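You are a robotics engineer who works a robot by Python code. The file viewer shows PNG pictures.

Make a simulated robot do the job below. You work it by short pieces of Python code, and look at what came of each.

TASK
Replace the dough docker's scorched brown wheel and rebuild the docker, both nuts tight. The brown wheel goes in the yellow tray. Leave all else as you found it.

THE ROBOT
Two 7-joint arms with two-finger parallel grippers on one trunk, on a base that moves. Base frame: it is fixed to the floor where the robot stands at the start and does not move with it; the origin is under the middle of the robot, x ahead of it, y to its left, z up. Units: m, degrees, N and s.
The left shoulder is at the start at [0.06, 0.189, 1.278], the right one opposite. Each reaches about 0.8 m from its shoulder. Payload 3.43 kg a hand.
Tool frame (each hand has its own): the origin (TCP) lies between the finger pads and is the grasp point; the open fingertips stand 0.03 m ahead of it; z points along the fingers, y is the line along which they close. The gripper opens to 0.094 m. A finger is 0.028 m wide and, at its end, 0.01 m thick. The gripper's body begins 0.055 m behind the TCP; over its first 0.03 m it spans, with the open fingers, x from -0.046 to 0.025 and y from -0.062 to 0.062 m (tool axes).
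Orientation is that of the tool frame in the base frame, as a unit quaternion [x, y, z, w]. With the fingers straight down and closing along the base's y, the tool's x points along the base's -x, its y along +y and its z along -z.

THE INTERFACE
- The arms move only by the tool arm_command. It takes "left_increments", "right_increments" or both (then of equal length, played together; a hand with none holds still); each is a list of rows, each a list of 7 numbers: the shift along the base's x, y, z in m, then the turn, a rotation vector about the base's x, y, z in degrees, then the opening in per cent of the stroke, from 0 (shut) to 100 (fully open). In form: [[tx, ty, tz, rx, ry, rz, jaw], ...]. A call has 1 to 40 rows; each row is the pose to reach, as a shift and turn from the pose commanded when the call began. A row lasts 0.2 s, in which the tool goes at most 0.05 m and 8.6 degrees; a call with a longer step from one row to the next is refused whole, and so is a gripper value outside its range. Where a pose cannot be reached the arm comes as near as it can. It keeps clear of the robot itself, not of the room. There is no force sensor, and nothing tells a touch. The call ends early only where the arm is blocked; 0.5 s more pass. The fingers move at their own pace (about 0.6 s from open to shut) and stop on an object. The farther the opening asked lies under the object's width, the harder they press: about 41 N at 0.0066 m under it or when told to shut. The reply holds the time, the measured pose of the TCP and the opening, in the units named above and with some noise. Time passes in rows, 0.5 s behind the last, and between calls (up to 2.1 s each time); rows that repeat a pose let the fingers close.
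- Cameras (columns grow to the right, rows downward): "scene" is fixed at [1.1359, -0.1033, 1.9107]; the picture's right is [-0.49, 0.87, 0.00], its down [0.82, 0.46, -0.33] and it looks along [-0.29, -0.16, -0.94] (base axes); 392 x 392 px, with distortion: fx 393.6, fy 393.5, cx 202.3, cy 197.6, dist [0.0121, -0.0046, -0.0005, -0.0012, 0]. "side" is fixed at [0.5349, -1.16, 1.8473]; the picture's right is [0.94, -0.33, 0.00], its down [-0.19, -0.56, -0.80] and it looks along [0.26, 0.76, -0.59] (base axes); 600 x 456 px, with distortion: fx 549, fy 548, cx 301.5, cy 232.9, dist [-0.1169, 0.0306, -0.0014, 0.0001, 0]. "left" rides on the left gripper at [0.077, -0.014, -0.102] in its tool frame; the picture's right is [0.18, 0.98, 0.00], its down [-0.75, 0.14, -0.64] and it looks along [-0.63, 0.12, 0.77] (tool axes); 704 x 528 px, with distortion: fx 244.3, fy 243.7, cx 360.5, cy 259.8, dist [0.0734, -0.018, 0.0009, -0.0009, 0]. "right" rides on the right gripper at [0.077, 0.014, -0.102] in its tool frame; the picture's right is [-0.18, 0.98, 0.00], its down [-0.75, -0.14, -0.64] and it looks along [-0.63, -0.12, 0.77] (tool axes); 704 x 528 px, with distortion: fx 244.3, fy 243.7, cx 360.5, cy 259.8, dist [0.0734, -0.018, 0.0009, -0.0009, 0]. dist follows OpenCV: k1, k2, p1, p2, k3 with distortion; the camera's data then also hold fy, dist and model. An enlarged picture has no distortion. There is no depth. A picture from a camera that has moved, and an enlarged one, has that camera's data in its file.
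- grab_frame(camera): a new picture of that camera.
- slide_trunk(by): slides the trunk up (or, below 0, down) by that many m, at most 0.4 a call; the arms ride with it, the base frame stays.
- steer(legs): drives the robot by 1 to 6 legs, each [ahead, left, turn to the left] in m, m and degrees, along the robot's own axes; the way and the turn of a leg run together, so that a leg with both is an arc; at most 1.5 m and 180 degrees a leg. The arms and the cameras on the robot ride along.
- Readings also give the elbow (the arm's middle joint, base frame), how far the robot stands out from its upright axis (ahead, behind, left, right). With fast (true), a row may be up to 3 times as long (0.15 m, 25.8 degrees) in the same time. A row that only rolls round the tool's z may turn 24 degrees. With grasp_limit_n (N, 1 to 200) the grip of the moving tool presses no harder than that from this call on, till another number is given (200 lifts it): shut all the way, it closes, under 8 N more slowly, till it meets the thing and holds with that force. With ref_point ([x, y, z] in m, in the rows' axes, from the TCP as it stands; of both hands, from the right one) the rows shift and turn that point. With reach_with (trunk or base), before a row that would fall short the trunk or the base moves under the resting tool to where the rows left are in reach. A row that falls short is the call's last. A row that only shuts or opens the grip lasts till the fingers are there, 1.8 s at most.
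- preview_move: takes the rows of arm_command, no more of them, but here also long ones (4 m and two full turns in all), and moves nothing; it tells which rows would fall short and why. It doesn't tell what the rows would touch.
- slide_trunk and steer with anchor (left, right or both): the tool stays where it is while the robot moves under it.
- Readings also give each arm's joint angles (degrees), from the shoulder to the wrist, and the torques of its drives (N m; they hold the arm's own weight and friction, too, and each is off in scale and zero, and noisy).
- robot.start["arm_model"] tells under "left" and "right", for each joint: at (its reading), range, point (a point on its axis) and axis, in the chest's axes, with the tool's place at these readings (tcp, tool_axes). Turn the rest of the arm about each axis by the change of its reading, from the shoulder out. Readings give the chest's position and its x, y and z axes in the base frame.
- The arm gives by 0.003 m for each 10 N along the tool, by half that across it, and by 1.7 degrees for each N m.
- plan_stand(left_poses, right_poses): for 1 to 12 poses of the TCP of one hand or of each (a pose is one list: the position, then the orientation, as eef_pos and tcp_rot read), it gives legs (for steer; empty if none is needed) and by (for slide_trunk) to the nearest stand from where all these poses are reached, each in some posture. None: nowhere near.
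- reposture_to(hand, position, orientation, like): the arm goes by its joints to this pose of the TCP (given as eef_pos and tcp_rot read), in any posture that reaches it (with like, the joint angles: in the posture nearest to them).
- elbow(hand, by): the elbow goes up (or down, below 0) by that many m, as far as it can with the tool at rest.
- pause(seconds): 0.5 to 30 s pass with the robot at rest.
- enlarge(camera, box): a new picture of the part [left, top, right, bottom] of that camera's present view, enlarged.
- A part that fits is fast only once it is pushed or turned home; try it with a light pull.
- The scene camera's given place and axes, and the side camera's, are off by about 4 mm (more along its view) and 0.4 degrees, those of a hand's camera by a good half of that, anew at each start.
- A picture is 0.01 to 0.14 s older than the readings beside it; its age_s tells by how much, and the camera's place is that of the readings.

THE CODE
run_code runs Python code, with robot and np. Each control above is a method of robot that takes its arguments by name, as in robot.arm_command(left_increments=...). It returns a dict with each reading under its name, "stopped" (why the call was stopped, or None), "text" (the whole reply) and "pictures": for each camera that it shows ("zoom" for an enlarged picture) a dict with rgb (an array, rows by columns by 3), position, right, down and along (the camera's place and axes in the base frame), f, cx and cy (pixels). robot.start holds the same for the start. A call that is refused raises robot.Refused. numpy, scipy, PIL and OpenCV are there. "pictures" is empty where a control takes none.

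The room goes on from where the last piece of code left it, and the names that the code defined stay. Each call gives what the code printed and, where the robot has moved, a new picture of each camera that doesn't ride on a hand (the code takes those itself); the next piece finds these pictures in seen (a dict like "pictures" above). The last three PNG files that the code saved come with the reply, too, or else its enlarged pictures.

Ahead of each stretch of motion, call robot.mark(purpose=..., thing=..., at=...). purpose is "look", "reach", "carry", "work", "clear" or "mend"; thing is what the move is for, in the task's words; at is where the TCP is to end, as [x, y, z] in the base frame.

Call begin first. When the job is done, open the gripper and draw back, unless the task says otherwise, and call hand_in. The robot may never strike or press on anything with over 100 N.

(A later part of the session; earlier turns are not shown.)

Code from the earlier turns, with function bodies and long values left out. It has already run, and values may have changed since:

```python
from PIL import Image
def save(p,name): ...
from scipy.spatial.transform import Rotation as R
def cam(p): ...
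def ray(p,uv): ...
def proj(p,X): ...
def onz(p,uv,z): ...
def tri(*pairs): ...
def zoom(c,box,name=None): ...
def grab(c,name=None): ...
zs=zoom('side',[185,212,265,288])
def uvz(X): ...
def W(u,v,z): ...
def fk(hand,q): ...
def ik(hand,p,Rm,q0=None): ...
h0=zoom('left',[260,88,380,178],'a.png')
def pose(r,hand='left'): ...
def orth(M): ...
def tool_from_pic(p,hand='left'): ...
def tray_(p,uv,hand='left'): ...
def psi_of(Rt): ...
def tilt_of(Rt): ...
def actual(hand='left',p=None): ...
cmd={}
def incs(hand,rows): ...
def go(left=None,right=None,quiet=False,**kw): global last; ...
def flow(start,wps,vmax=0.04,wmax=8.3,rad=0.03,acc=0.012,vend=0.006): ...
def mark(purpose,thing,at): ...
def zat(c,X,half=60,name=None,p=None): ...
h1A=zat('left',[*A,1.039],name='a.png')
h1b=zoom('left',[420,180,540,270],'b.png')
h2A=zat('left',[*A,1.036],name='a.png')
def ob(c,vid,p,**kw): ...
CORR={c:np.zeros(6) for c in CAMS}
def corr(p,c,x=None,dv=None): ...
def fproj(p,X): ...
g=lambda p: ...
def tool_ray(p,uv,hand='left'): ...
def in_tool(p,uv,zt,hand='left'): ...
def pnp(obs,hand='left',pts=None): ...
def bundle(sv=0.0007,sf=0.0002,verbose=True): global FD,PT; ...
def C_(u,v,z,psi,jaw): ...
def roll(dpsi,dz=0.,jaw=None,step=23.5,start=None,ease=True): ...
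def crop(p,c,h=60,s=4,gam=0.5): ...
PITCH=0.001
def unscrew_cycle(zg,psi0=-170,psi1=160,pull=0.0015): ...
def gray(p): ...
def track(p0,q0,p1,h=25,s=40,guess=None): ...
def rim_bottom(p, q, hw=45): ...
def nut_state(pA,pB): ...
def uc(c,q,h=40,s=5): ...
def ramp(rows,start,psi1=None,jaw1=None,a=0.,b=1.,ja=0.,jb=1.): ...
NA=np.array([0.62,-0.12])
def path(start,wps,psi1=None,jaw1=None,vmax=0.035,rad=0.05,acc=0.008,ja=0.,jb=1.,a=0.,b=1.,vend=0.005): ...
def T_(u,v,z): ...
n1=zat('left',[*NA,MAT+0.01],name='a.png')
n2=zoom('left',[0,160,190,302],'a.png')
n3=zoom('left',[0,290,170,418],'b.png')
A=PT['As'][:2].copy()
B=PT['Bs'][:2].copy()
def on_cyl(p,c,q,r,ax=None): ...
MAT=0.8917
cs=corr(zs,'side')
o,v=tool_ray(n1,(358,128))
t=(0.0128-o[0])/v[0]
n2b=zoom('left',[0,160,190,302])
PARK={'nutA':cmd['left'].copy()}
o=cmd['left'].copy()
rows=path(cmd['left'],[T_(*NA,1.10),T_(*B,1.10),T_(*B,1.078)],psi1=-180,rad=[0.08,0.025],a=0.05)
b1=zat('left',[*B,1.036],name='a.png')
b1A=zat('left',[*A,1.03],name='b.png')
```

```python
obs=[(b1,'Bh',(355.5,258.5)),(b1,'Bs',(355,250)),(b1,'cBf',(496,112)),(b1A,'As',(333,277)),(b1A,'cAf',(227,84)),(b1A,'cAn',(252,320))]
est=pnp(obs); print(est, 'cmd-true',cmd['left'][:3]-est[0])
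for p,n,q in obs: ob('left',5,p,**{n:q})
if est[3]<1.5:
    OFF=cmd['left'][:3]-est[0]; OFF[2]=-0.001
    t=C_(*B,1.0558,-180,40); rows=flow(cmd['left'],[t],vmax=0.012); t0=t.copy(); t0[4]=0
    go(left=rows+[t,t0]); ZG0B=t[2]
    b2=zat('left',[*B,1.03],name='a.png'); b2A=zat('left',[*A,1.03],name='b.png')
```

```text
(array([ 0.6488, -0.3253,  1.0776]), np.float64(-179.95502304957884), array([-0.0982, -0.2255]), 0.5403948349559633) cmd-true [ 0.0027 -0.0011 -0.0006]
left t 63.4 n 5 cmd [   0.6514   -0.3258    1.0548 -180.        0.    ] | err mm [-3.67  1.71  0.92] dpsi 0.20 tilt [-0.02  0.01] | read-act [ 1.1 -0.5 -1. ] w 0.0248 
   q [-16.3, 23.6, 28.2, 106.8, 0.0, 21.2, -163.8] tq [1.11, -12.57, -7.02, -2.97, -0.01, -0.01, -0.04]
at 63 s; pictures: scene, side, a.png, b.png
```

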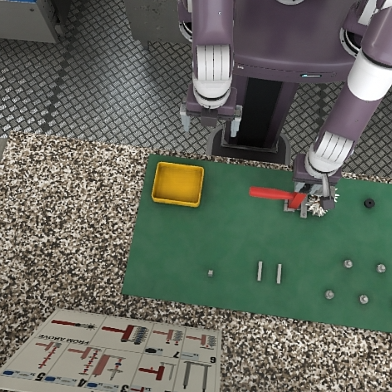

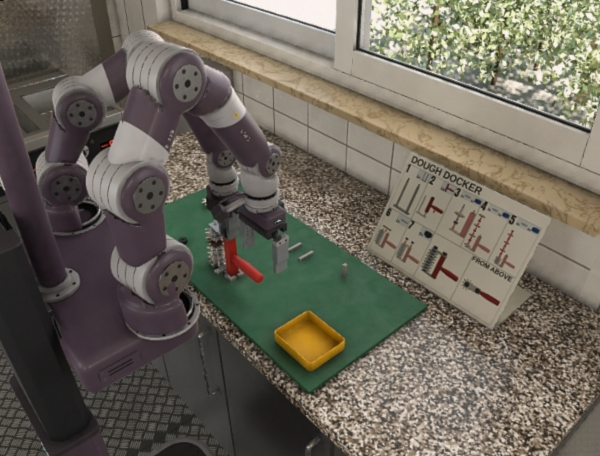

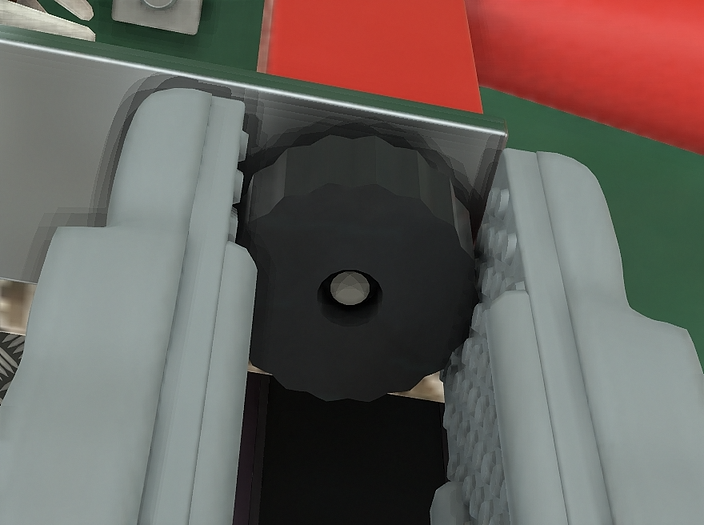

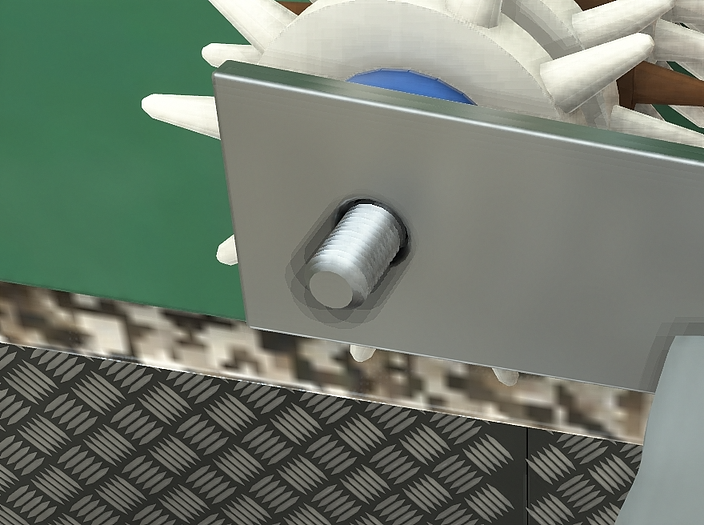

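```python
obs=[(b2,'Bh',(350,298)),(b2,'Bs',(350,288)),(b2,'cBf',(506,133)),(b2A,'As',(330,289)),(b2A,'cAf',(213,73)),(b2A,'cAn',(249,327))]
est=pnp(obs); x=in_tool(b2,(350,298),est[0][2]-PT['Bh'][2]); print(est,x)
for p,n,q in obs: ob('left',6,p,**{n:q})
assert abs(x[0])<0.001
mark('work',"the docker's handle-side nut",[*B,1.06])
rows=roll(16,step=8); rows+=roll(314,dz=0.0012,start=rows[-1])
go(left=rows); turnB=330
b3=zat('left',[*B,1.03],name='a.png'); b3A=zat('left',[*A,1.03],name='b.png')
```

```text
(array([ 0.648 , -0.3249,  1.0556]), np.float64(-179.8379778740421), array([ 0.02  , -0.0181]), 0.5190237887818949) [ 0.0006 -0.0001  0.0189]
left t 67.2 n 17 cmd [  0.6514  -0.3258   1.056  150.       0.    ] | err mm [-3.69  1.34  0.67] dpsi 0.23 tilt [ 0.2  -0.39] | read-act [0.6 0.8 1.2] w 0.0248 
   q [-16.2, 22.3, 29.9, 106.2, 0.5, 21.2, 165.7] tq [1.49, -11.16, -6.96, -2.96, 0.0, 0.36, -0.04]
at 67 s; pictures: scene, side, a.png, b.png
```

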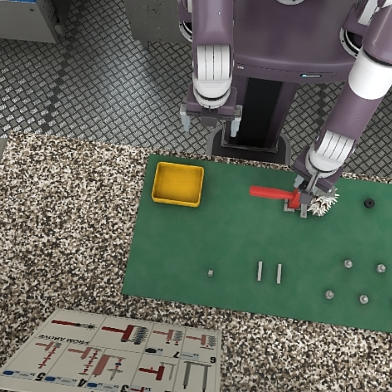

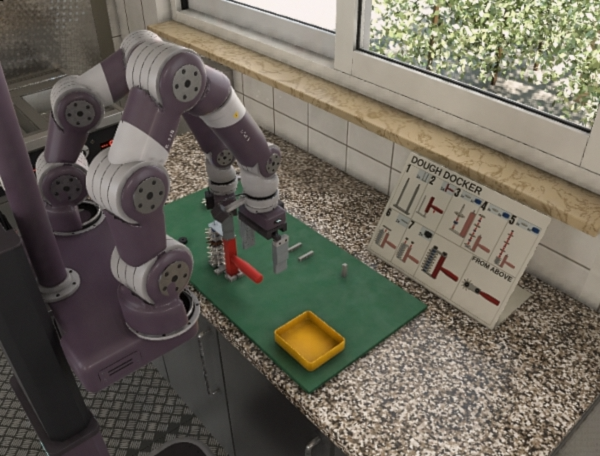

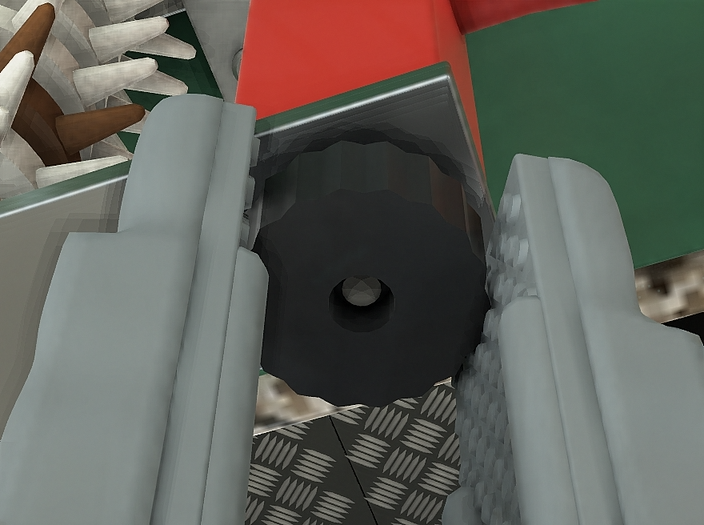

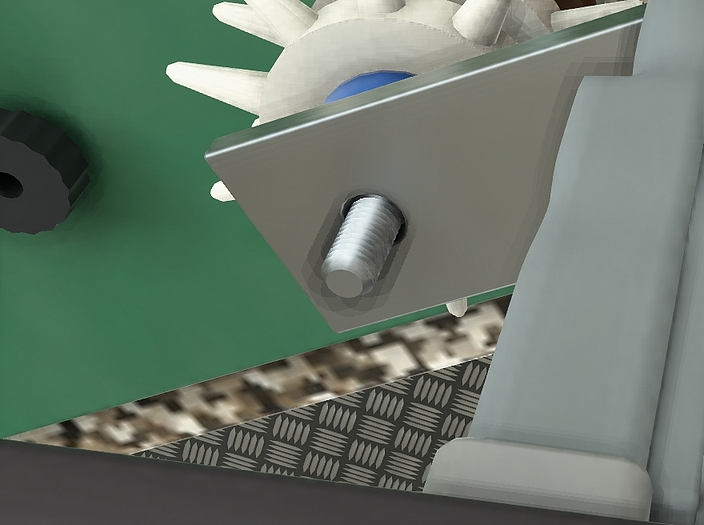

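```python
def height_on_axis(p,hole,est,ax):
    _,Rr=tool_from_pic(p); Rr=R.from_euler('z',np.radians(est[1]-psi_of(Rr))).as_matrix()@Rr
    o,v=tool_ray(p,hole); o=W(*est[0])+Rr@o; v=Rr@v
    hv=np.r_[v[:2],0]; t=((W(*ax,0)-o)@hv)/(hv@hv); return float((o+t*v)[2])
def nutB_state(pB,pA):
    qs,m1=track(b3A,(344,283),pA,22); qc,m2=track(b3,(448,72),pB,25); qa,m4=track(b3A,(205,154),pA,25)
    hole,m3=track(b3,(361.5,324),pB,(36,14),25); hole=hole+[0,303.5-324]
    est=pnp([(pA,'As',qs),(pB,'cBf',qc),(pA,'cAf',qa)])
    return dict(top=height_on_axis(pB,hole,est,B),tcp=est[0],rms=round(est[3],1),m=np.round([m1,m2,m3,m4],2))
st0=nutB_state(b3,b3A); print(st0)
for k in range(4):
    unscrew_cycle(ZG0B+PITCH*turnB/360,-180,150,pull=0.002); turnB+=330
    b4=zat('left',[*B,1.03],name='a.png'); b4A=zat('left',[*A,1.03],name='b.png')
    st=nutB_state(b4,b4A); ex=st0['top']+PITCH*(turnB-330)/360
    print(turnB,st,'excess mm',round((st['top']-ex)*1000,2))
    if abs(st['top']-ex)>0.0007 or st['m'].min()<0.7: break
```

```text
{'top': 1.0384343267187401, 'tcp': array([ 0.6477, -0.3242,  1.0567]), 'rms': 0.7, 'm': array([1., 1., 1., 1.])}
left t 75.4 n 35 cmd [  0.6514  -0.3258   1.0586 150.       0.    ] | err mm [-3.    1.1  -0.96] dpsi 0.25 tilt [-0.11 -0.17] | read-act [0.9 1.  0.1] w 0.0239 
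   q [-16.3, 22.9, 29.1, 106.2, 0.3, 21.8, 166.0] tq [0.65, -13.28, -8.14, -3.8, 0.02, 0.22, -0.03]
660 {'top': 1.0386999746268597, 'tcp': array([ 0.6487, -0.3249,  1.0587]), 'rms': 0.8, 'm': array([0.99, 0.96, 0.94, 0.97])} excess mm -0.65
left t 83.5 n 35 cmd [  0.6514  -0.3258   1.0596 150.       0.    ] | err mm [-2.74  1.83  0.65] dpsi 0.20 tilt [-0.17 -0.27] | read-act [-0.8  0.7  0.6] w 0.0236 
   q [-16.0, 21.2, 31.6, 104.8, 0.8, 22.5, 165.1] tq [0.66, -12.38, -8.06, -3.81, -0.04, 0.17, -0.05]
990 {'top': 1.0401211508381178, 'tcp': array([ 0.649 , -0.3243,  1.0597]), 'rms': 1.3, 'm': array([0.98, 0.96, 0.89, 0.92])} excess mm -0.15
left t 91.6 n 35 cmd [  0.6514  -0.3258   1.0605 150.       0.    ] | err mm [-2.23  1.62 -0.2 ] dpsi 0.27 tilt [ 0.04 -0.41] | read-act [-0.6  1.7  0.8] w 0.0247 
   q [-15.9, 21.4, 31.0, 105.2, 1.0, 22.1, 165.0] tq [1.05, -12.47, -8.05, -3.68, -0.12, 0.21, -0.02]
1320 {'top': 1.0401803344502754, 'tcp': array([ 0.6493, -0.3248,  1.0617]), 'rms': 1.0, 'm': array([0.98, 0.95, 0.9 , 0.89])} excess mm -1.0
at 92 s; pictures: scene, side, a.png, b.png
```

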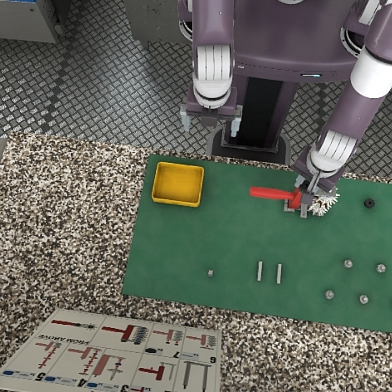

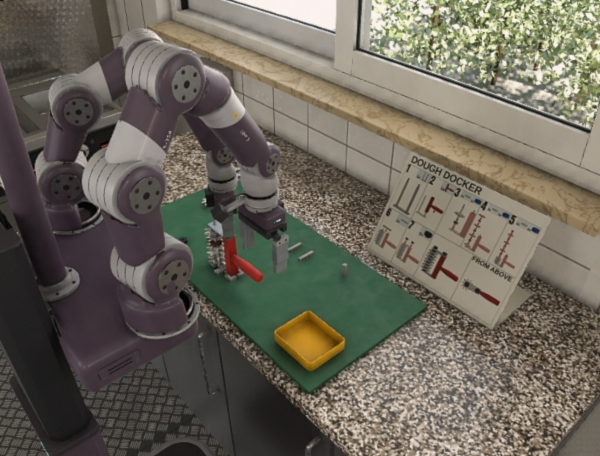

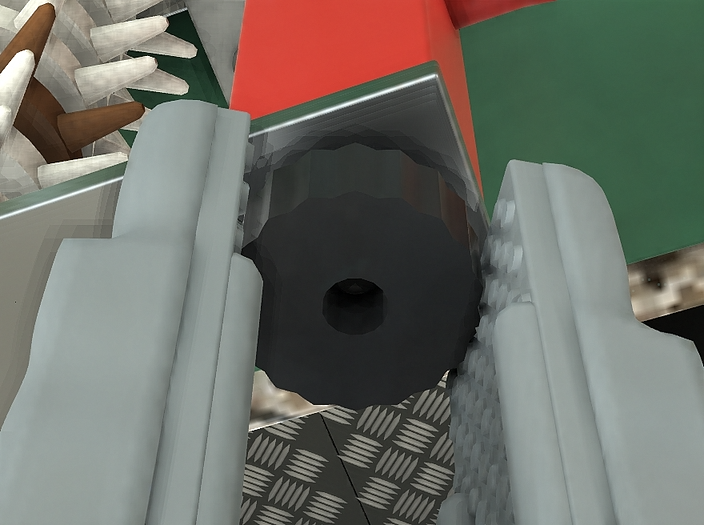

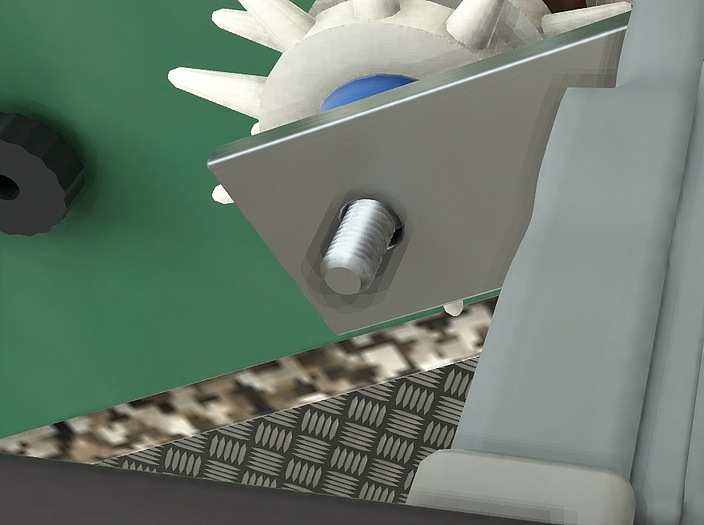

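```python
unscrew_cycle(ZG0B+PITCH*turnB/360,-180,150,pull=0.003); turnB+=330
b5=zat('left',[*B,1.03],name='a.png'); b5A=zat('left',[*A,1.03],name='b.png')
st=nutB_state(b5,b5A); print(turnB,st)
```

```text
left t 99.9 n 35 cmd [  0.6514  -0.3258   1.0624 150.       0.    ] | err mm [-1.36  2.73 -0.55] dpsi 0.27 tilt [-0.27 -0.26] | read-act [-0.6 -0.7  0.6] w 0.0235 
   q [-16.0, 20.6, 32.3, 103.9, 0.6, 23.3, 165.3] tq [1.45, -11.9, -6.99, -2.88, -0.11, 0.04, 0.0]
1650 {'top': 1.0440946195646867, 'tcp': array([ 0.6497, -0.3241,  1.0639]), 'rms': 2.1, 'm': array([0.97, 0.98, 0.91, 0.81])}
at 100 s; pictures: scene, side, a.png, b.png
```

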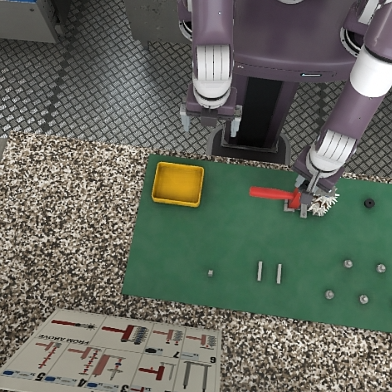

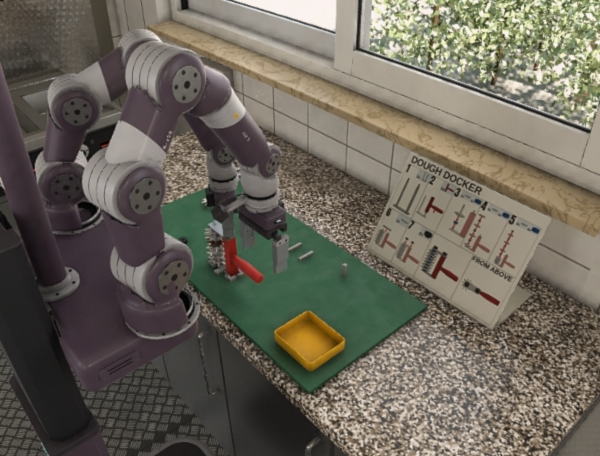

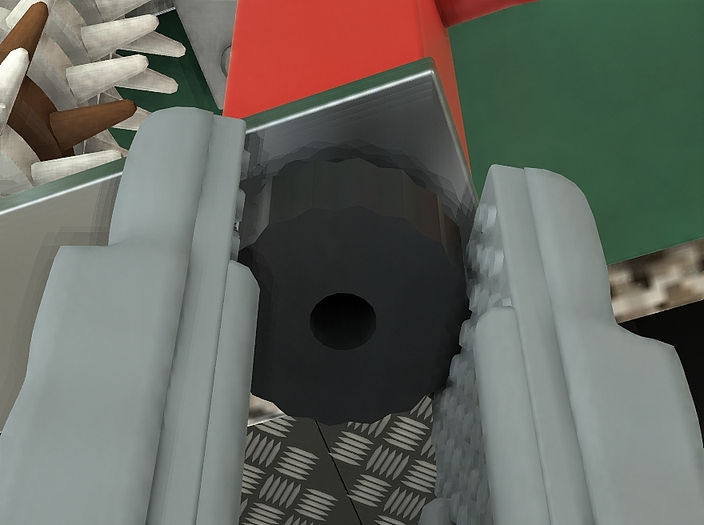

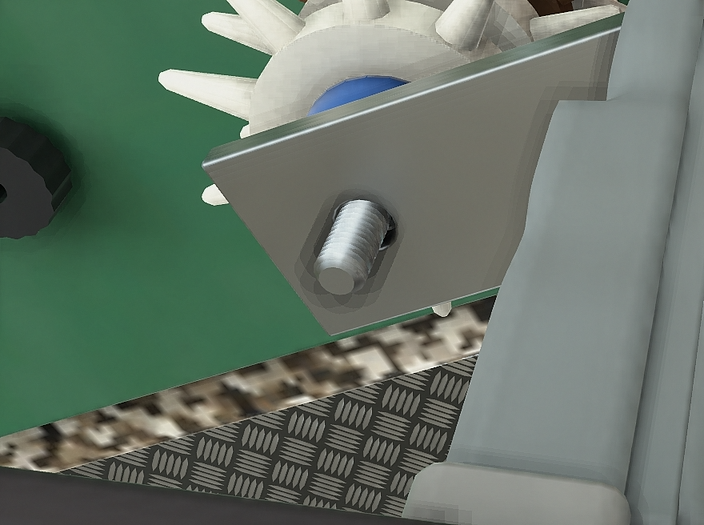

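```python
OFF=np.array([0.0027,-0.0015,-0.0010])
NB=np.array([0.62,-0.065]); mark('carry',"the docker's handle-side nut",[*NB,0.925])
c=cmd['left'].copy()
up=[c+[0,0,dz,0,0] for dz in (0.002,0.006,0.012,0.02)]
rows=path(up[-1],[up[-1][:3]+[0,0.01,0.02],T_(*NB,1.105),T_(*NB,MAT+0.0338+0.003)],psi1=10,rad=[0.012,0.07],vend=0.008)
e=C_(*NB,MAT+0.0338-0.0008,10,0)
go(left=up+rows+[(rows[-1]+e)/2,e])
n4=zat('left',[*NB,MAT+0.01],name='a.png'); n4f=grab('left','b.png')
```

```text
left t 105.3 n 23 cmd [ 0.6227 -0.0665  0.9237 10.      0.    ] | err mm [-1.91  2.09  1.03] dpsi 0.08 tilt [ 0.04 -0.05] | read-act [-1.6  0.4 -0.5] w 0.0235 
   q [28.6, 44.3, 35.7, 92.9, 0.4, 7.1, -19.4] tq [0.34, -13.72, -6.15, -1.82, 0.11, 0.05, -0.06]
at 105 s; pictures: scene, side, a.png, b.png
```

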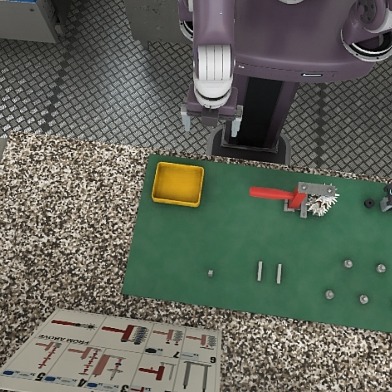

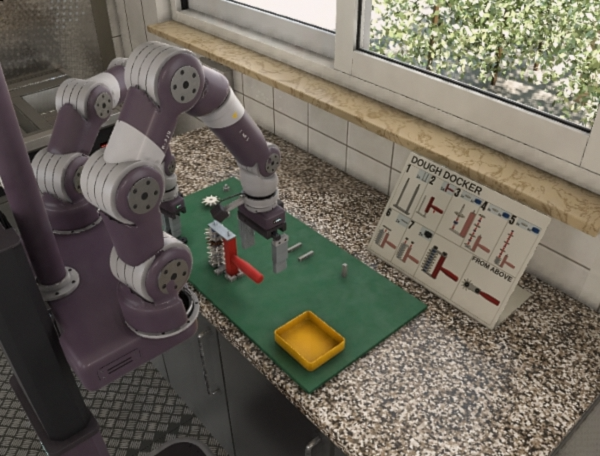

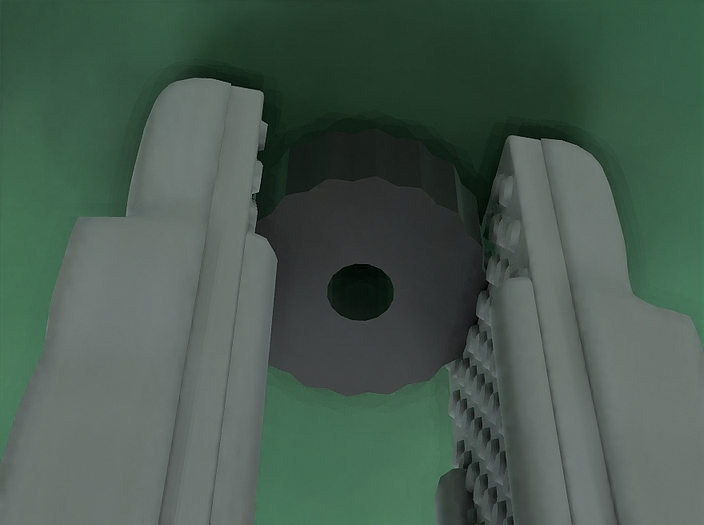

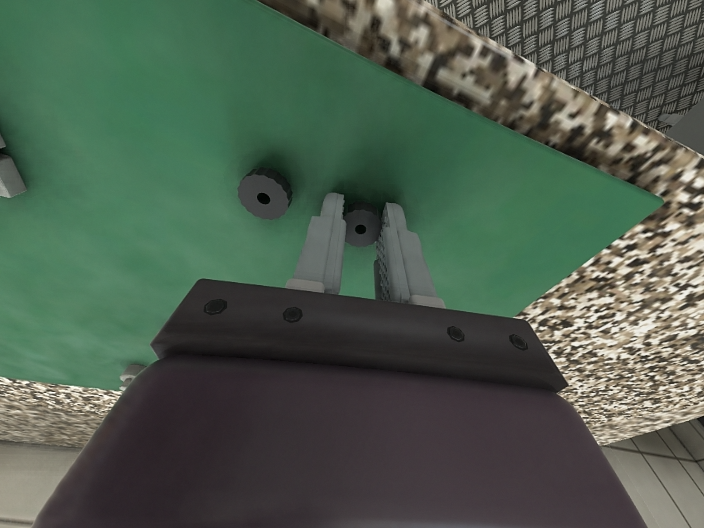

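```python
PARK['nutB']=cmd['left'].copy()
mark('clear',"the docker's handle-side nut",[*NB,0.96])
o=cmd['left'].copy(); o[4]=42
go(left=[o],quiet=True)
nB_rest=zat('left',[*NB,MAT+0.01]); 
M=(A+B)/2
mark('reach',"the docker's top plate",[*M,1.045])
rows=path(cmd['left'],[T_(*NB,1.10),T_(*M,1.10),T_(*M,1.075)],psi1=-90,jaw1=48,rad=[0.08,0.025],a=0.08,ja=0.3,jb=0.7)
go(left=rows)
q1=zat('left',[*A,1.025],name='a.png'); q2=zat('left',[*B,1.025],name='b.png')
```

```text
left t 109.8 n 15 cmd [  0.6516  -0.2953   1.074  -90.      48.    ] | err mm [-2.53 -0.36  2.04] dpsi -0.13 tilt [ 0.14 -0.  ] | read-act [-0.4  0.5 -0. ] w 0.0441 
   q [-11.5, 19.2, 29.6, 107.7, -0.1, 23.2, -78.8] tq [0.88, -10.84, -7.04, -3.66, 0.12, 0.07, 0.04]
at 110 s; pictures: scene, side, a.png, b.png
```

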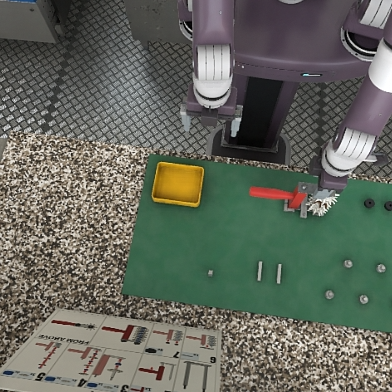

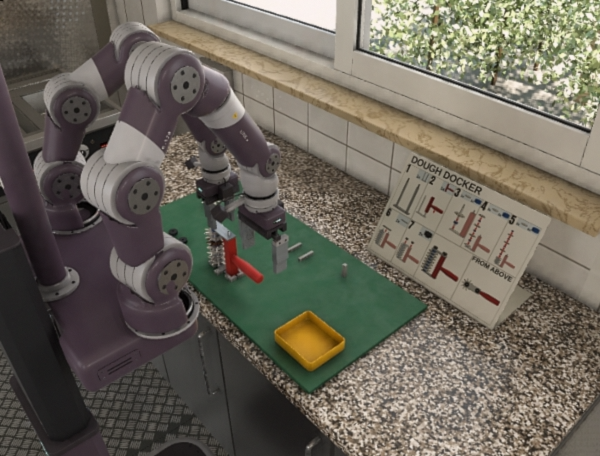

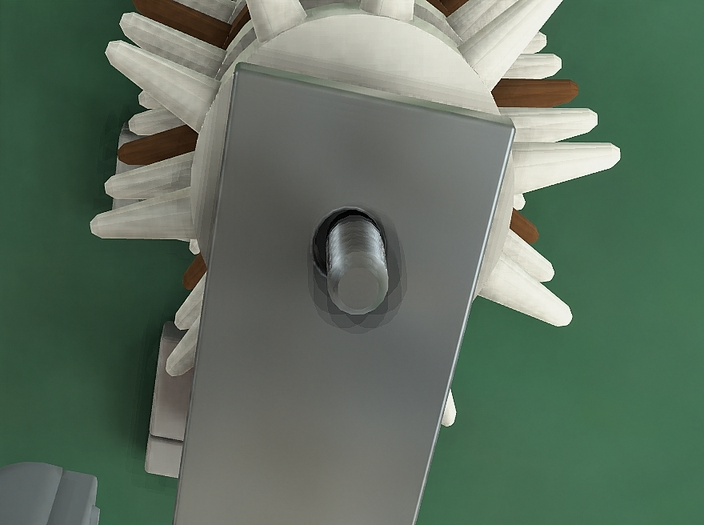

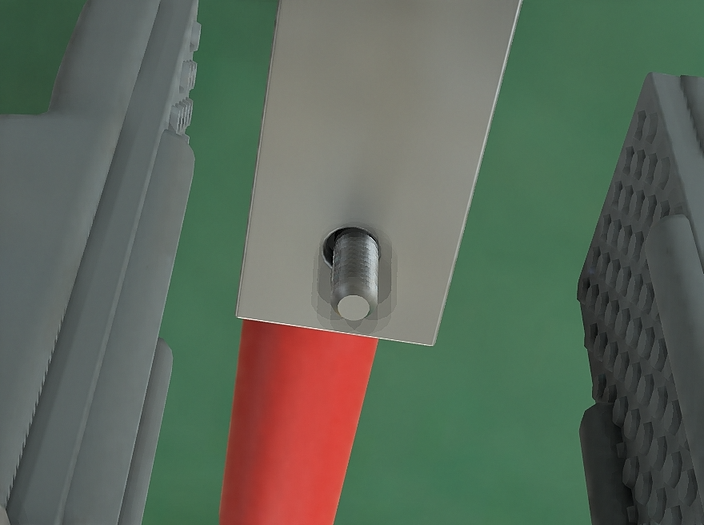

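```python
Image.fromarray(np.hstack([crop(q1,(355,265),65,4,0.8),crop(q2,(352,275),65,4,0.8)])).save('c.png')
obs=[(q1,'As',(358,290)),(q2,'Bs',(353.5,307.5))]
est=pnp(obs); print(est,'cmd-true',cmd['left'][:3]-est[0])
zt=est[0][2]-1.0225
print('corners',[in_tool(p,q,zt).round(4) for p,q in [(q1,(234,69)),(q1,(516,127)),(q2,(236,318)),(q2,(434,346))]])
print('studs',in_tool(q1,(358,290),est[0][2]-1.035),in_tool(q2,(353.5,307.5),est[0][2]-1.035))
print('hole A',in_tool(q1,(312,243),zt),in_tool(q1,(386,243),zt))
OFF=np.array([0.0027,-0.0005,-0.0013])
```

```text
(array([ 0.6495, -0.2955,  1.0759]), np.float64(-90.20059503096556), array([0.1473, 0.0064]), 0.49270366342392) cmd-true [ 0.002   0.0002 -0.0019]
corners [array([ 0.0465, -0.0156,  0.0534]), array([0.0467, 0.0123, 0.0534]), array([-0.0431, -0.015 ,  0.0534]), array([-0.0429,  0.0125,  0.0534])]
studs [ 0.0325 -0.0008  0.0409] [-0.0291 -0.0007  0.0409]
hole A [ 0.0324 -0.0053  0.0534] [0.0338 0.0022 0.0534]
at 110 s; pictures: c.png
```

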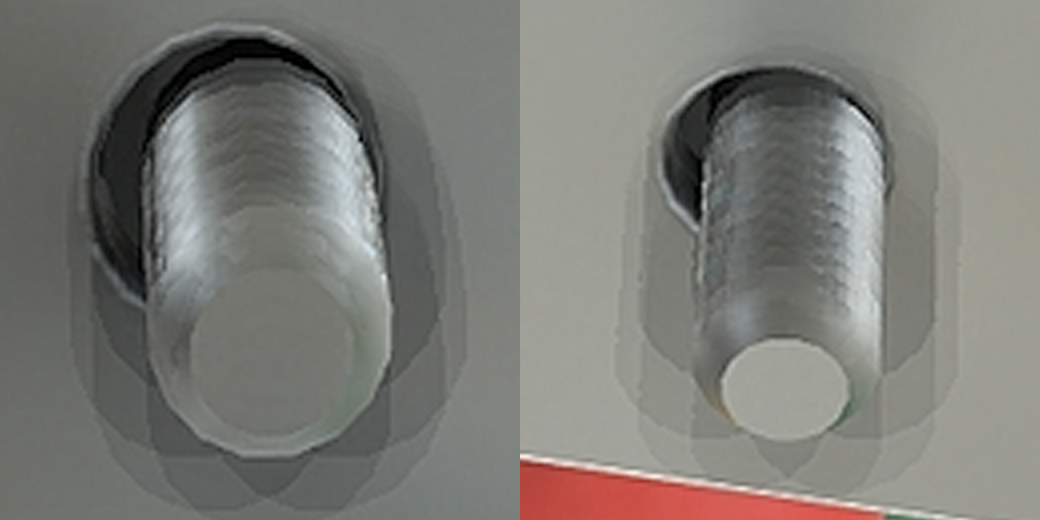

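```python
obs=[(q1,'As',(358.2,288)),(q2,'Bs',(353.3,307.3))]
est=pnp(obs); print(est,'cmd-true',cmd['left'][:3]-est[0])
for p,n,q in obs: ob('left',7,p,**{n:q})
OFF=np.array([0.0022,-0.0003,-0.0015])
t=C_(*M,1.0455,-90,48); rows=flow(cmd['left'],[t],vmax=0.012); t0=t.copy(); t0[4]=0
go(left=rows+[t,t0])
q3=zat('left',[*A,1.025],name='a.png'); q4=zat('left',[*B,1.025],name='b.png'); s1=zoom('side',[195,205,255,250],'c.png')
```

```text
(array([ 0.6496, -0.2958,  1.0756]), np.float64(-90.197719319754), array([0.1478, 0.0101]), 0.4944043477046063) cmd-true [ 0.002   0.0004 -0.0016]
left t 111.3 n 5 cmd [  0.6511  -0.2941   1.044  -90.       0.    ] | err mm [-0.97  0.1   0.35] dpsi 0.03 tilt [-0.14 -0.06] | read-act [-1.   1.3  0.3] w 0.0272 
   q [-11.2, 23.5, 31.8, 105.7, 0.1, 19.0, -79.2] tq [0.89, -11.89, -7.1, -3.15, 0.06, 0.02, -0.03]
at 111 s; pictures: scene, side, a.png, b.png, c.png
```

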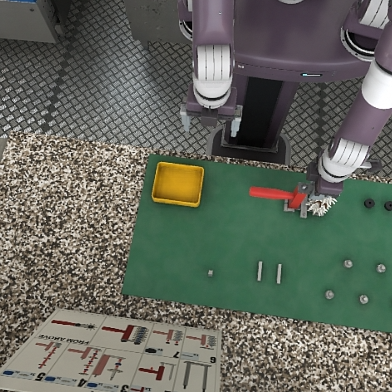

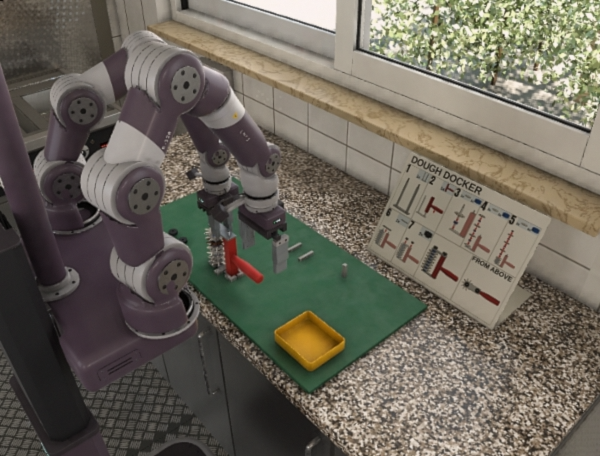

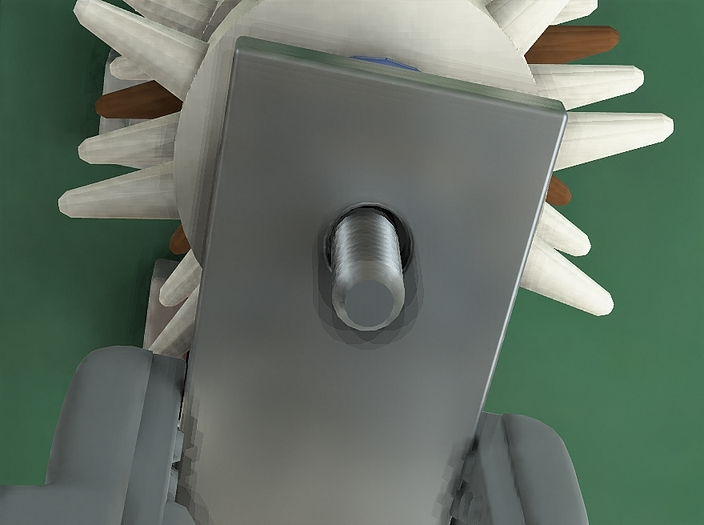

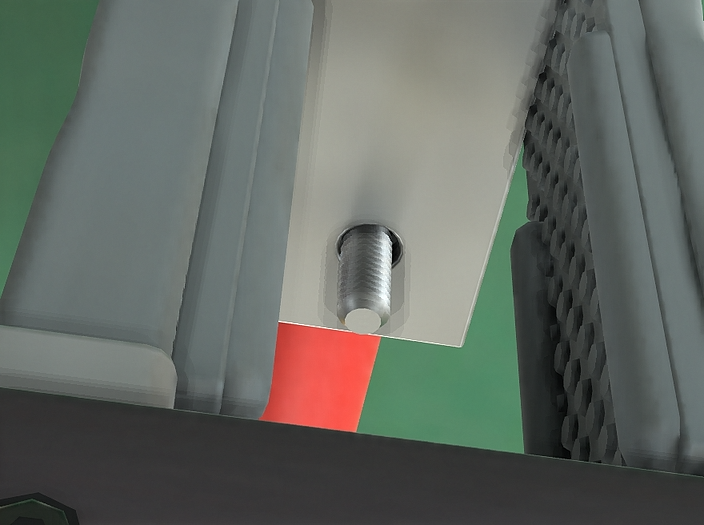

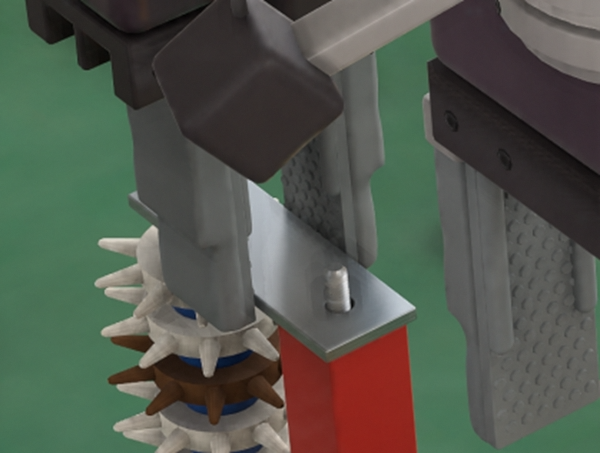

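```python
obs=[(q3,'As',(369,304)),(q4,'Bs',(363,321))]
est=pnp(obs); print(est,'cmd-true',cmd['left'][:3]-est[0]); PLATE_GRIP=(cmd['left'].copy(),est)
for p,n,q in obs: ob('left',8,p,**{n:q})
BARS=np.array([0.838,-0.3737])
mark('carry',"the docker's top plate",[*BARS,0.927])
c=cmd['left'].copy()
go(left=[c+[0,0,dz,0,0] for dz in (0.002,0.006,0.012,0.018,0.024)])
q5=zat('left',[*A,1.035],name='a.png'); q6=zat('left',[*B,1.04],name='b.png'); s1=zoom('side',[195,205,255,250],'c.png')
```

```text
(array([ 0.6494, -0.2942,  1.0446]), np.float64(-90.09277000001389), array([-0.1411, -0.0496]), 0.703258872122937) cmd-true [ 0.0016  0.0001 -0.0006]
left t 112.7 n 5 cmd [  0.6511  -0.2941   1.068  -90.       0.    ] | err mm [-1.75  2.4  -0.58] dpsi 0.00 tilt [-0.14  0.03] | read-act [-1.9 -0.1  1.3] w 0.0272 
   q [-11.0, 20.1, 30.2, 107.4, 0.1, 22.3, -79.3] tq [0.54, -11.15, -7.17, -3.33, -0.02, 0.13, 0.03]
at 113 s; pictures: scene, side, a.png, b.png, c.png
```

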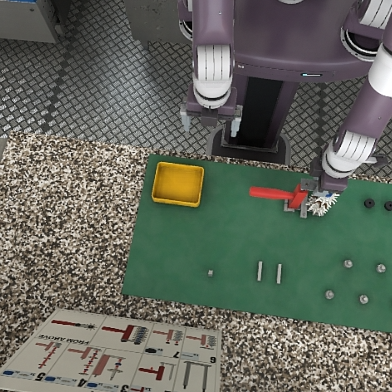

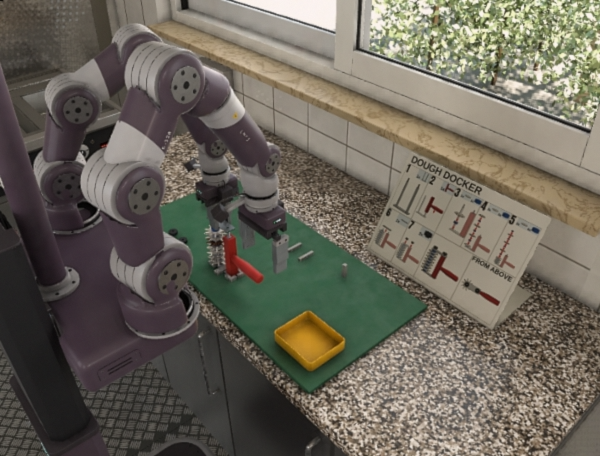

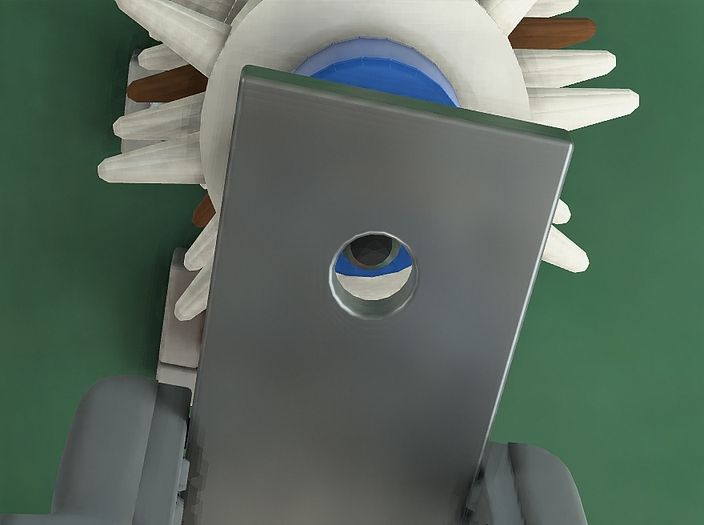

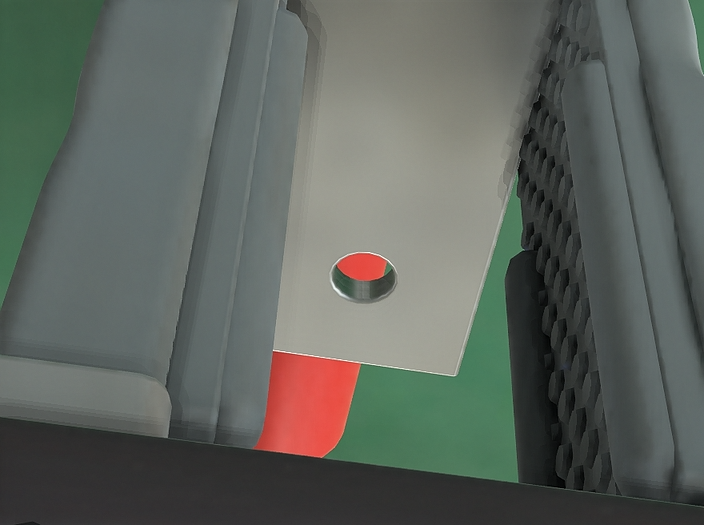

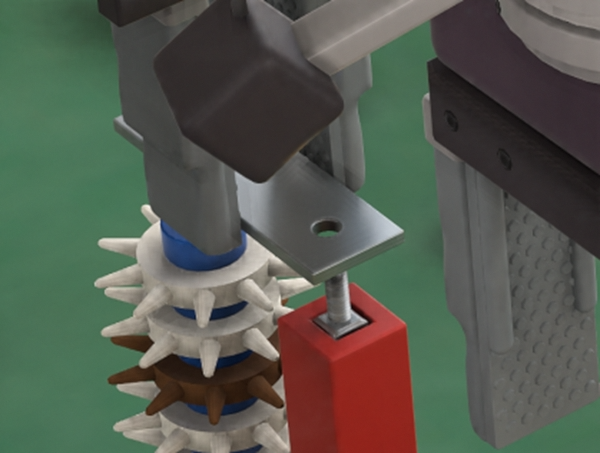

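```python
zt=1.0446-1.0225
print('holes in tool',in_tool(q5,(374,275),zt),in_tool(q6,(363.5,277),zt))
rows=path(cmd['left'],[T_(0.79,-0.353,1.075),T_(*BARS,1.0),T_(*BARS,0.937)],rad=[0.05,0.035])
print(robot.preview_move(left_increments=incs('left',rows))['text'])
go(left=rows)
q7=zat('left',[BARS[0],-0.3485,0.9016],name='a.png'); q8=zat('left',[BARS[0],-0.399,0.9016],name='b.png'); s1=zoom('side',[270,220,340,273],'c.png')
```

```text
holes in tool [ 0.0312 -0.0002  0.0221] [-0.0307 -0.0001  0.0221]
every row is in reach
left t 116.0 n 12 cmd [  0.8402  -0.374    0.9355 -90.       0.    ] | err mm [-2.42  2.45  0.22] dpsi -0.08 tilt [-0.04 -0.1 ] | read-act [-0.5  0.7 -0. ] w 0.0272 
   q [-15.6, 75.8, 10.2, 47.3, 0.0, 46.7, -74.7] tq [0.76, -19.83, -9.19, -4.59, 0.01, 0.02, 0.0]
at 116 s; pictures: scene, side, a.png, b.png, c.png
```

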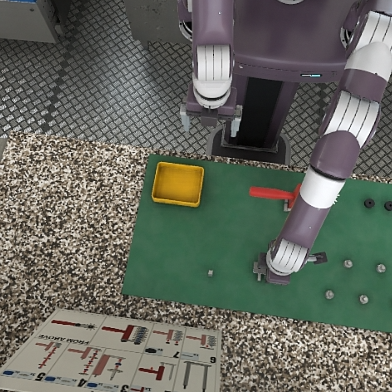

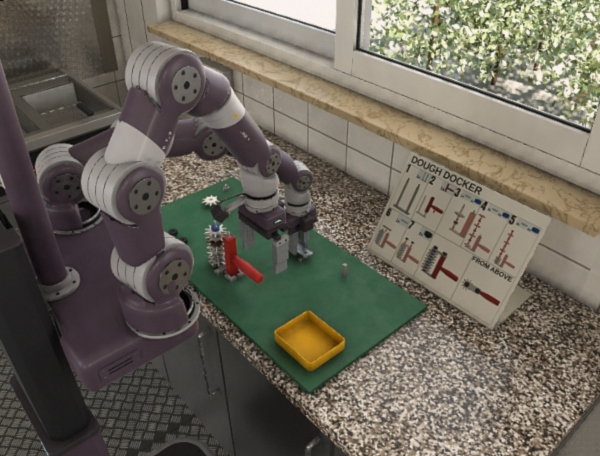

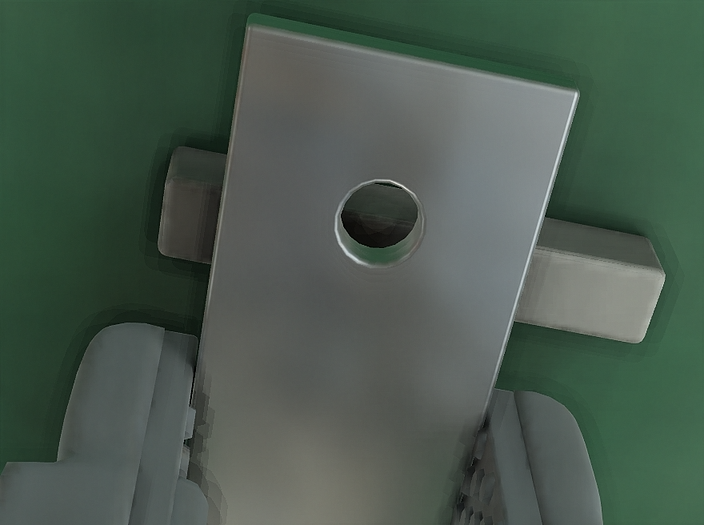

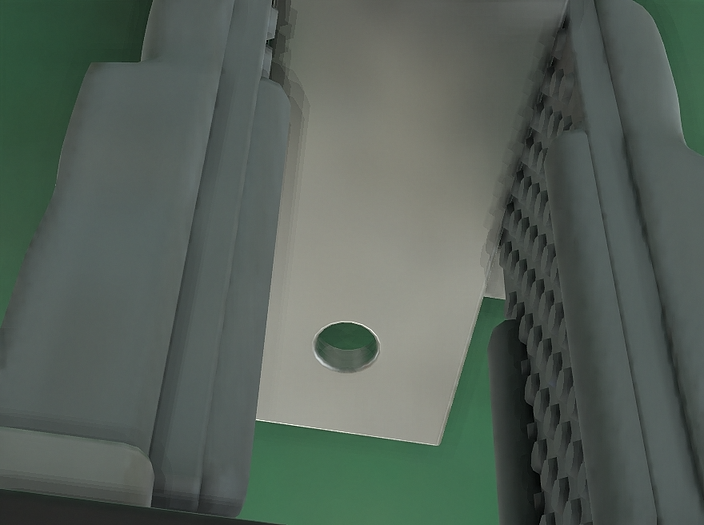

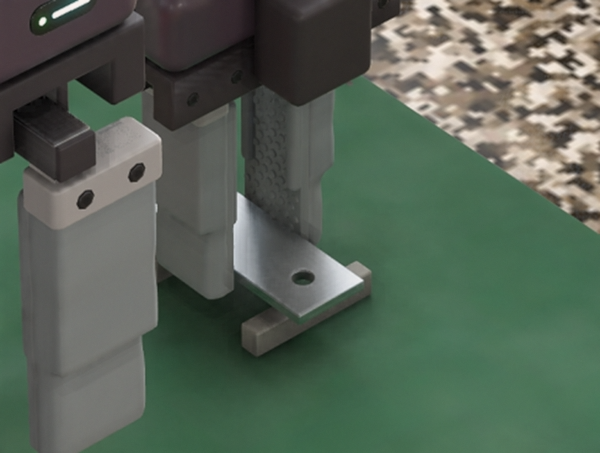

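```python
obs=[(q7,'bAtl',(164,176)),(q7,'bAtr',(156,255)),(q7,'bAfl',(667,272)),(q7,'bAfr',(644,345)),(q7,'bAbl',(174,145))]
for p,n,q in obs: ob('left',9,p,**{n:q})
bundle(verbose=False); print({k:PT[k] for k in ('As','Bs','bAtl','bAfl','bAbl','cAn','p1','p2')},CORR['left']*1000)
est=pnp(obs); print(est,'cmd-true',cmd['left'][:3]-est[0])
gap=est[0][2]-0.0251-(PT['bAtl'][2]+PT['bAfl'][2])/2; print('gap',gap)
assert 0.007<gap<0.013
c=cmd['left'].copy(); e=c+[0,0,-gap-0.0004,0,0]; o=e.copy(); o[4]=46
go(left=[c+(e-c)*f_ for f_ in (0.4,0.75,0.93,1,1)])
PARK['plate']=cmd['left'].copy()
q9=zat('left',[BARS[0],-0.3485,0.9016],name='a.png')
mark('clear',"the docker's top plate",[*BARS,0.96])
go(left=[o])
q10=zat('left',[BARS[0],-0.3485,0.9016],name='b.png'); q11=zat('left',[BARS[0],-0.399,0.9016])
zA=zoom('side',[195,210,245,248],'c.png')
```

```text
{'As': array([ 0.649 , -0.2628,  1.035 ]), 'Bs': array([ 0.6489, -0.3244,  1.0351]), 'bAtl': array([ 0.8183, -0.3442,  0.9016]), 'bAfl': array([ 0.8677, -0.3445,  0.9015]), 'bAbl': array([ 0.8185, -0.3445,  0.8922]), 'cAn': array([ 0.6354, -0.2492,  1.0228]), 'p1': array([ 0.7942, -0.1738,  0.9123]), 'p2': array([ 0.7943, -0.0893,  0.9131])} [-0.3567  0.1416  0.1442 -0.5439 -0.8954 -2.3373]
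(array([ 0.8379, -0.3717,  0.9357]), np.float64(-90.09800290650873), array([-0.0337, -0.0999]), 0.14386483586435098) cmd-true [ 0.0023 -0.0023 -0.0002]
gap 0.009011067601234712
left t 117.1 n 5 cmd [  0.8402  -0.374    0.9261 -90.       0.    ] | err mm [-2.64  1.53  0.62] dpsi -0.07 tilt [-0.12 -0.03] | read-act [1.1 1.2 1. ] w 0.0272 
   q [-15.6, 77.6, 9.8, 45.9, 0.0, 46.7, -74.7] tq [0.57, -19.67, -8.85, -4.75, 0.04, 0.06, -0.02]
left t 117.7 n 1 cmd [  0.8402  -0.374    0.9261 -90.      46.    ] | err mm [-3.47  0.94 -0.48] dpsi -0.03 tilt [-0.14  0.05] | read-act [0.6 0.2 0.8] w 0.0429 
   q [-15.6, 77.5, 10.0, 46.1, 0.0, 46.5, -74.7] tq [0.32, -18.74, -9.06, -4.92, 0.0, 0.07, 0.03]
at 118 s; pictures: scene, side, a.png, b.png, c.png
```

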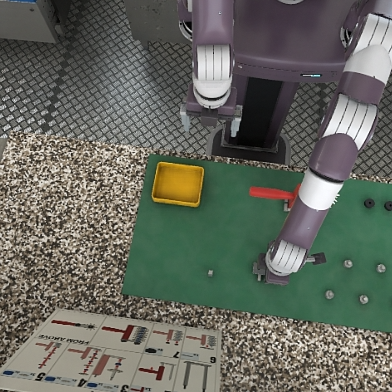

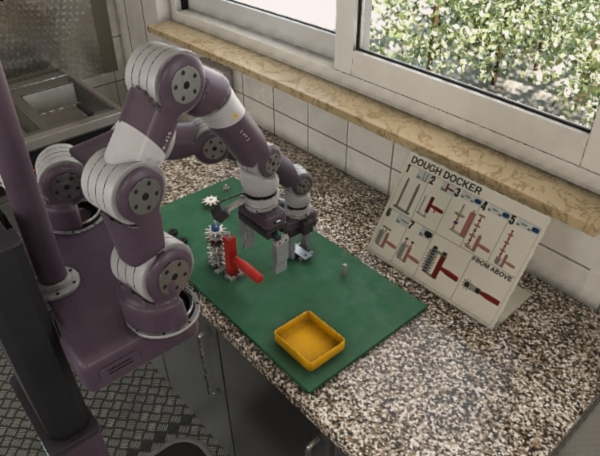

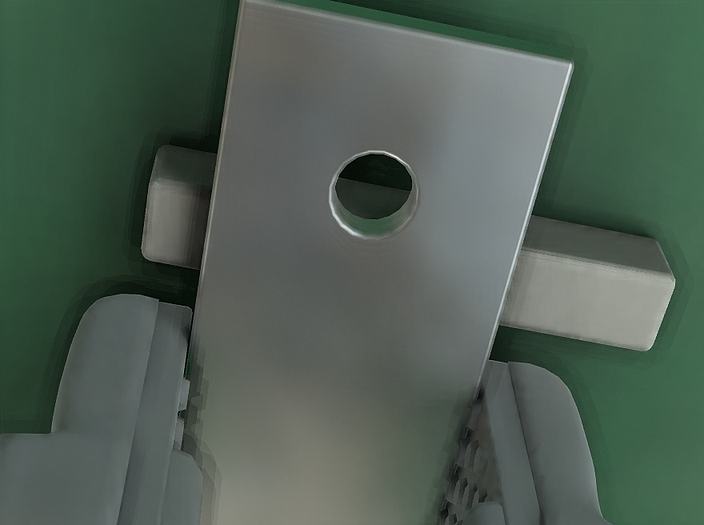

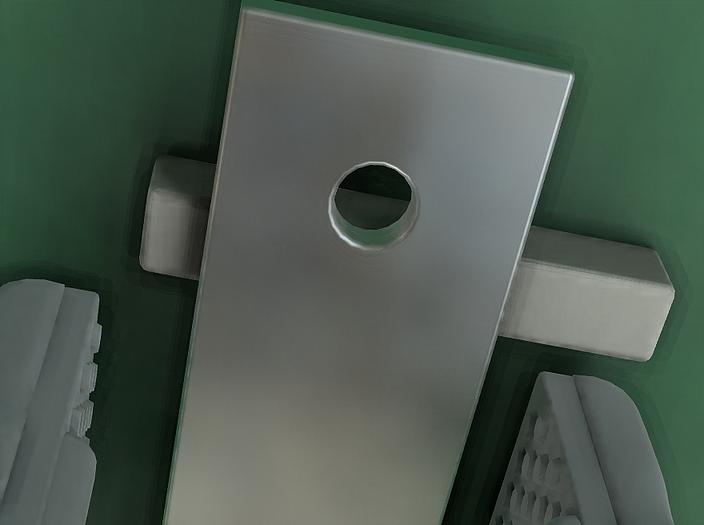

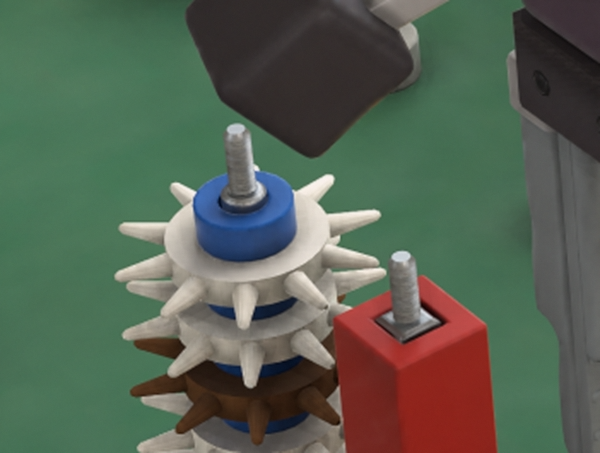

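```python
A=PT['As'][:2].copy(); B=PT['Bs'][:2].copy()
OFF=np.array([0.0022,-0.0013,-0.0010])
mark('reach',"the top spacer",[*A,1.040])
rows=path(cmd['left'],[T_(*BARS,1.0),T_(0.78,-0.34,1.09),T_(*A,1.09),T_(*A,1.070)],jaw1=38,rad=[0.035,0.04,0.02],ja=0.3,jb=0.8)
go(left=rows)
k1=zat('left',[*A,1.018],name='a.png'); k1B=zat('left',[*B,1.025],name='b.png')
```

```text
left t 120.9 n 13 cmd [  0.6512  -0.2641   1.069  -90.      38.    ] | err mm [-2.14  3.33  1.84] dpsi 0.01 tilt [-0.26  0.15] | read-act [ 0.4 -0.4 -0.5] w 0.0359 
   q [-5.8, 18.1, 32.3, 106.9, -0.3, 23.0, -84.2] tq [0.3, -10.81, -6.92, -3.21, -0.05, 0.1, 0.06]
at 121 s; pictures: scene, side, a.png, b.png
```

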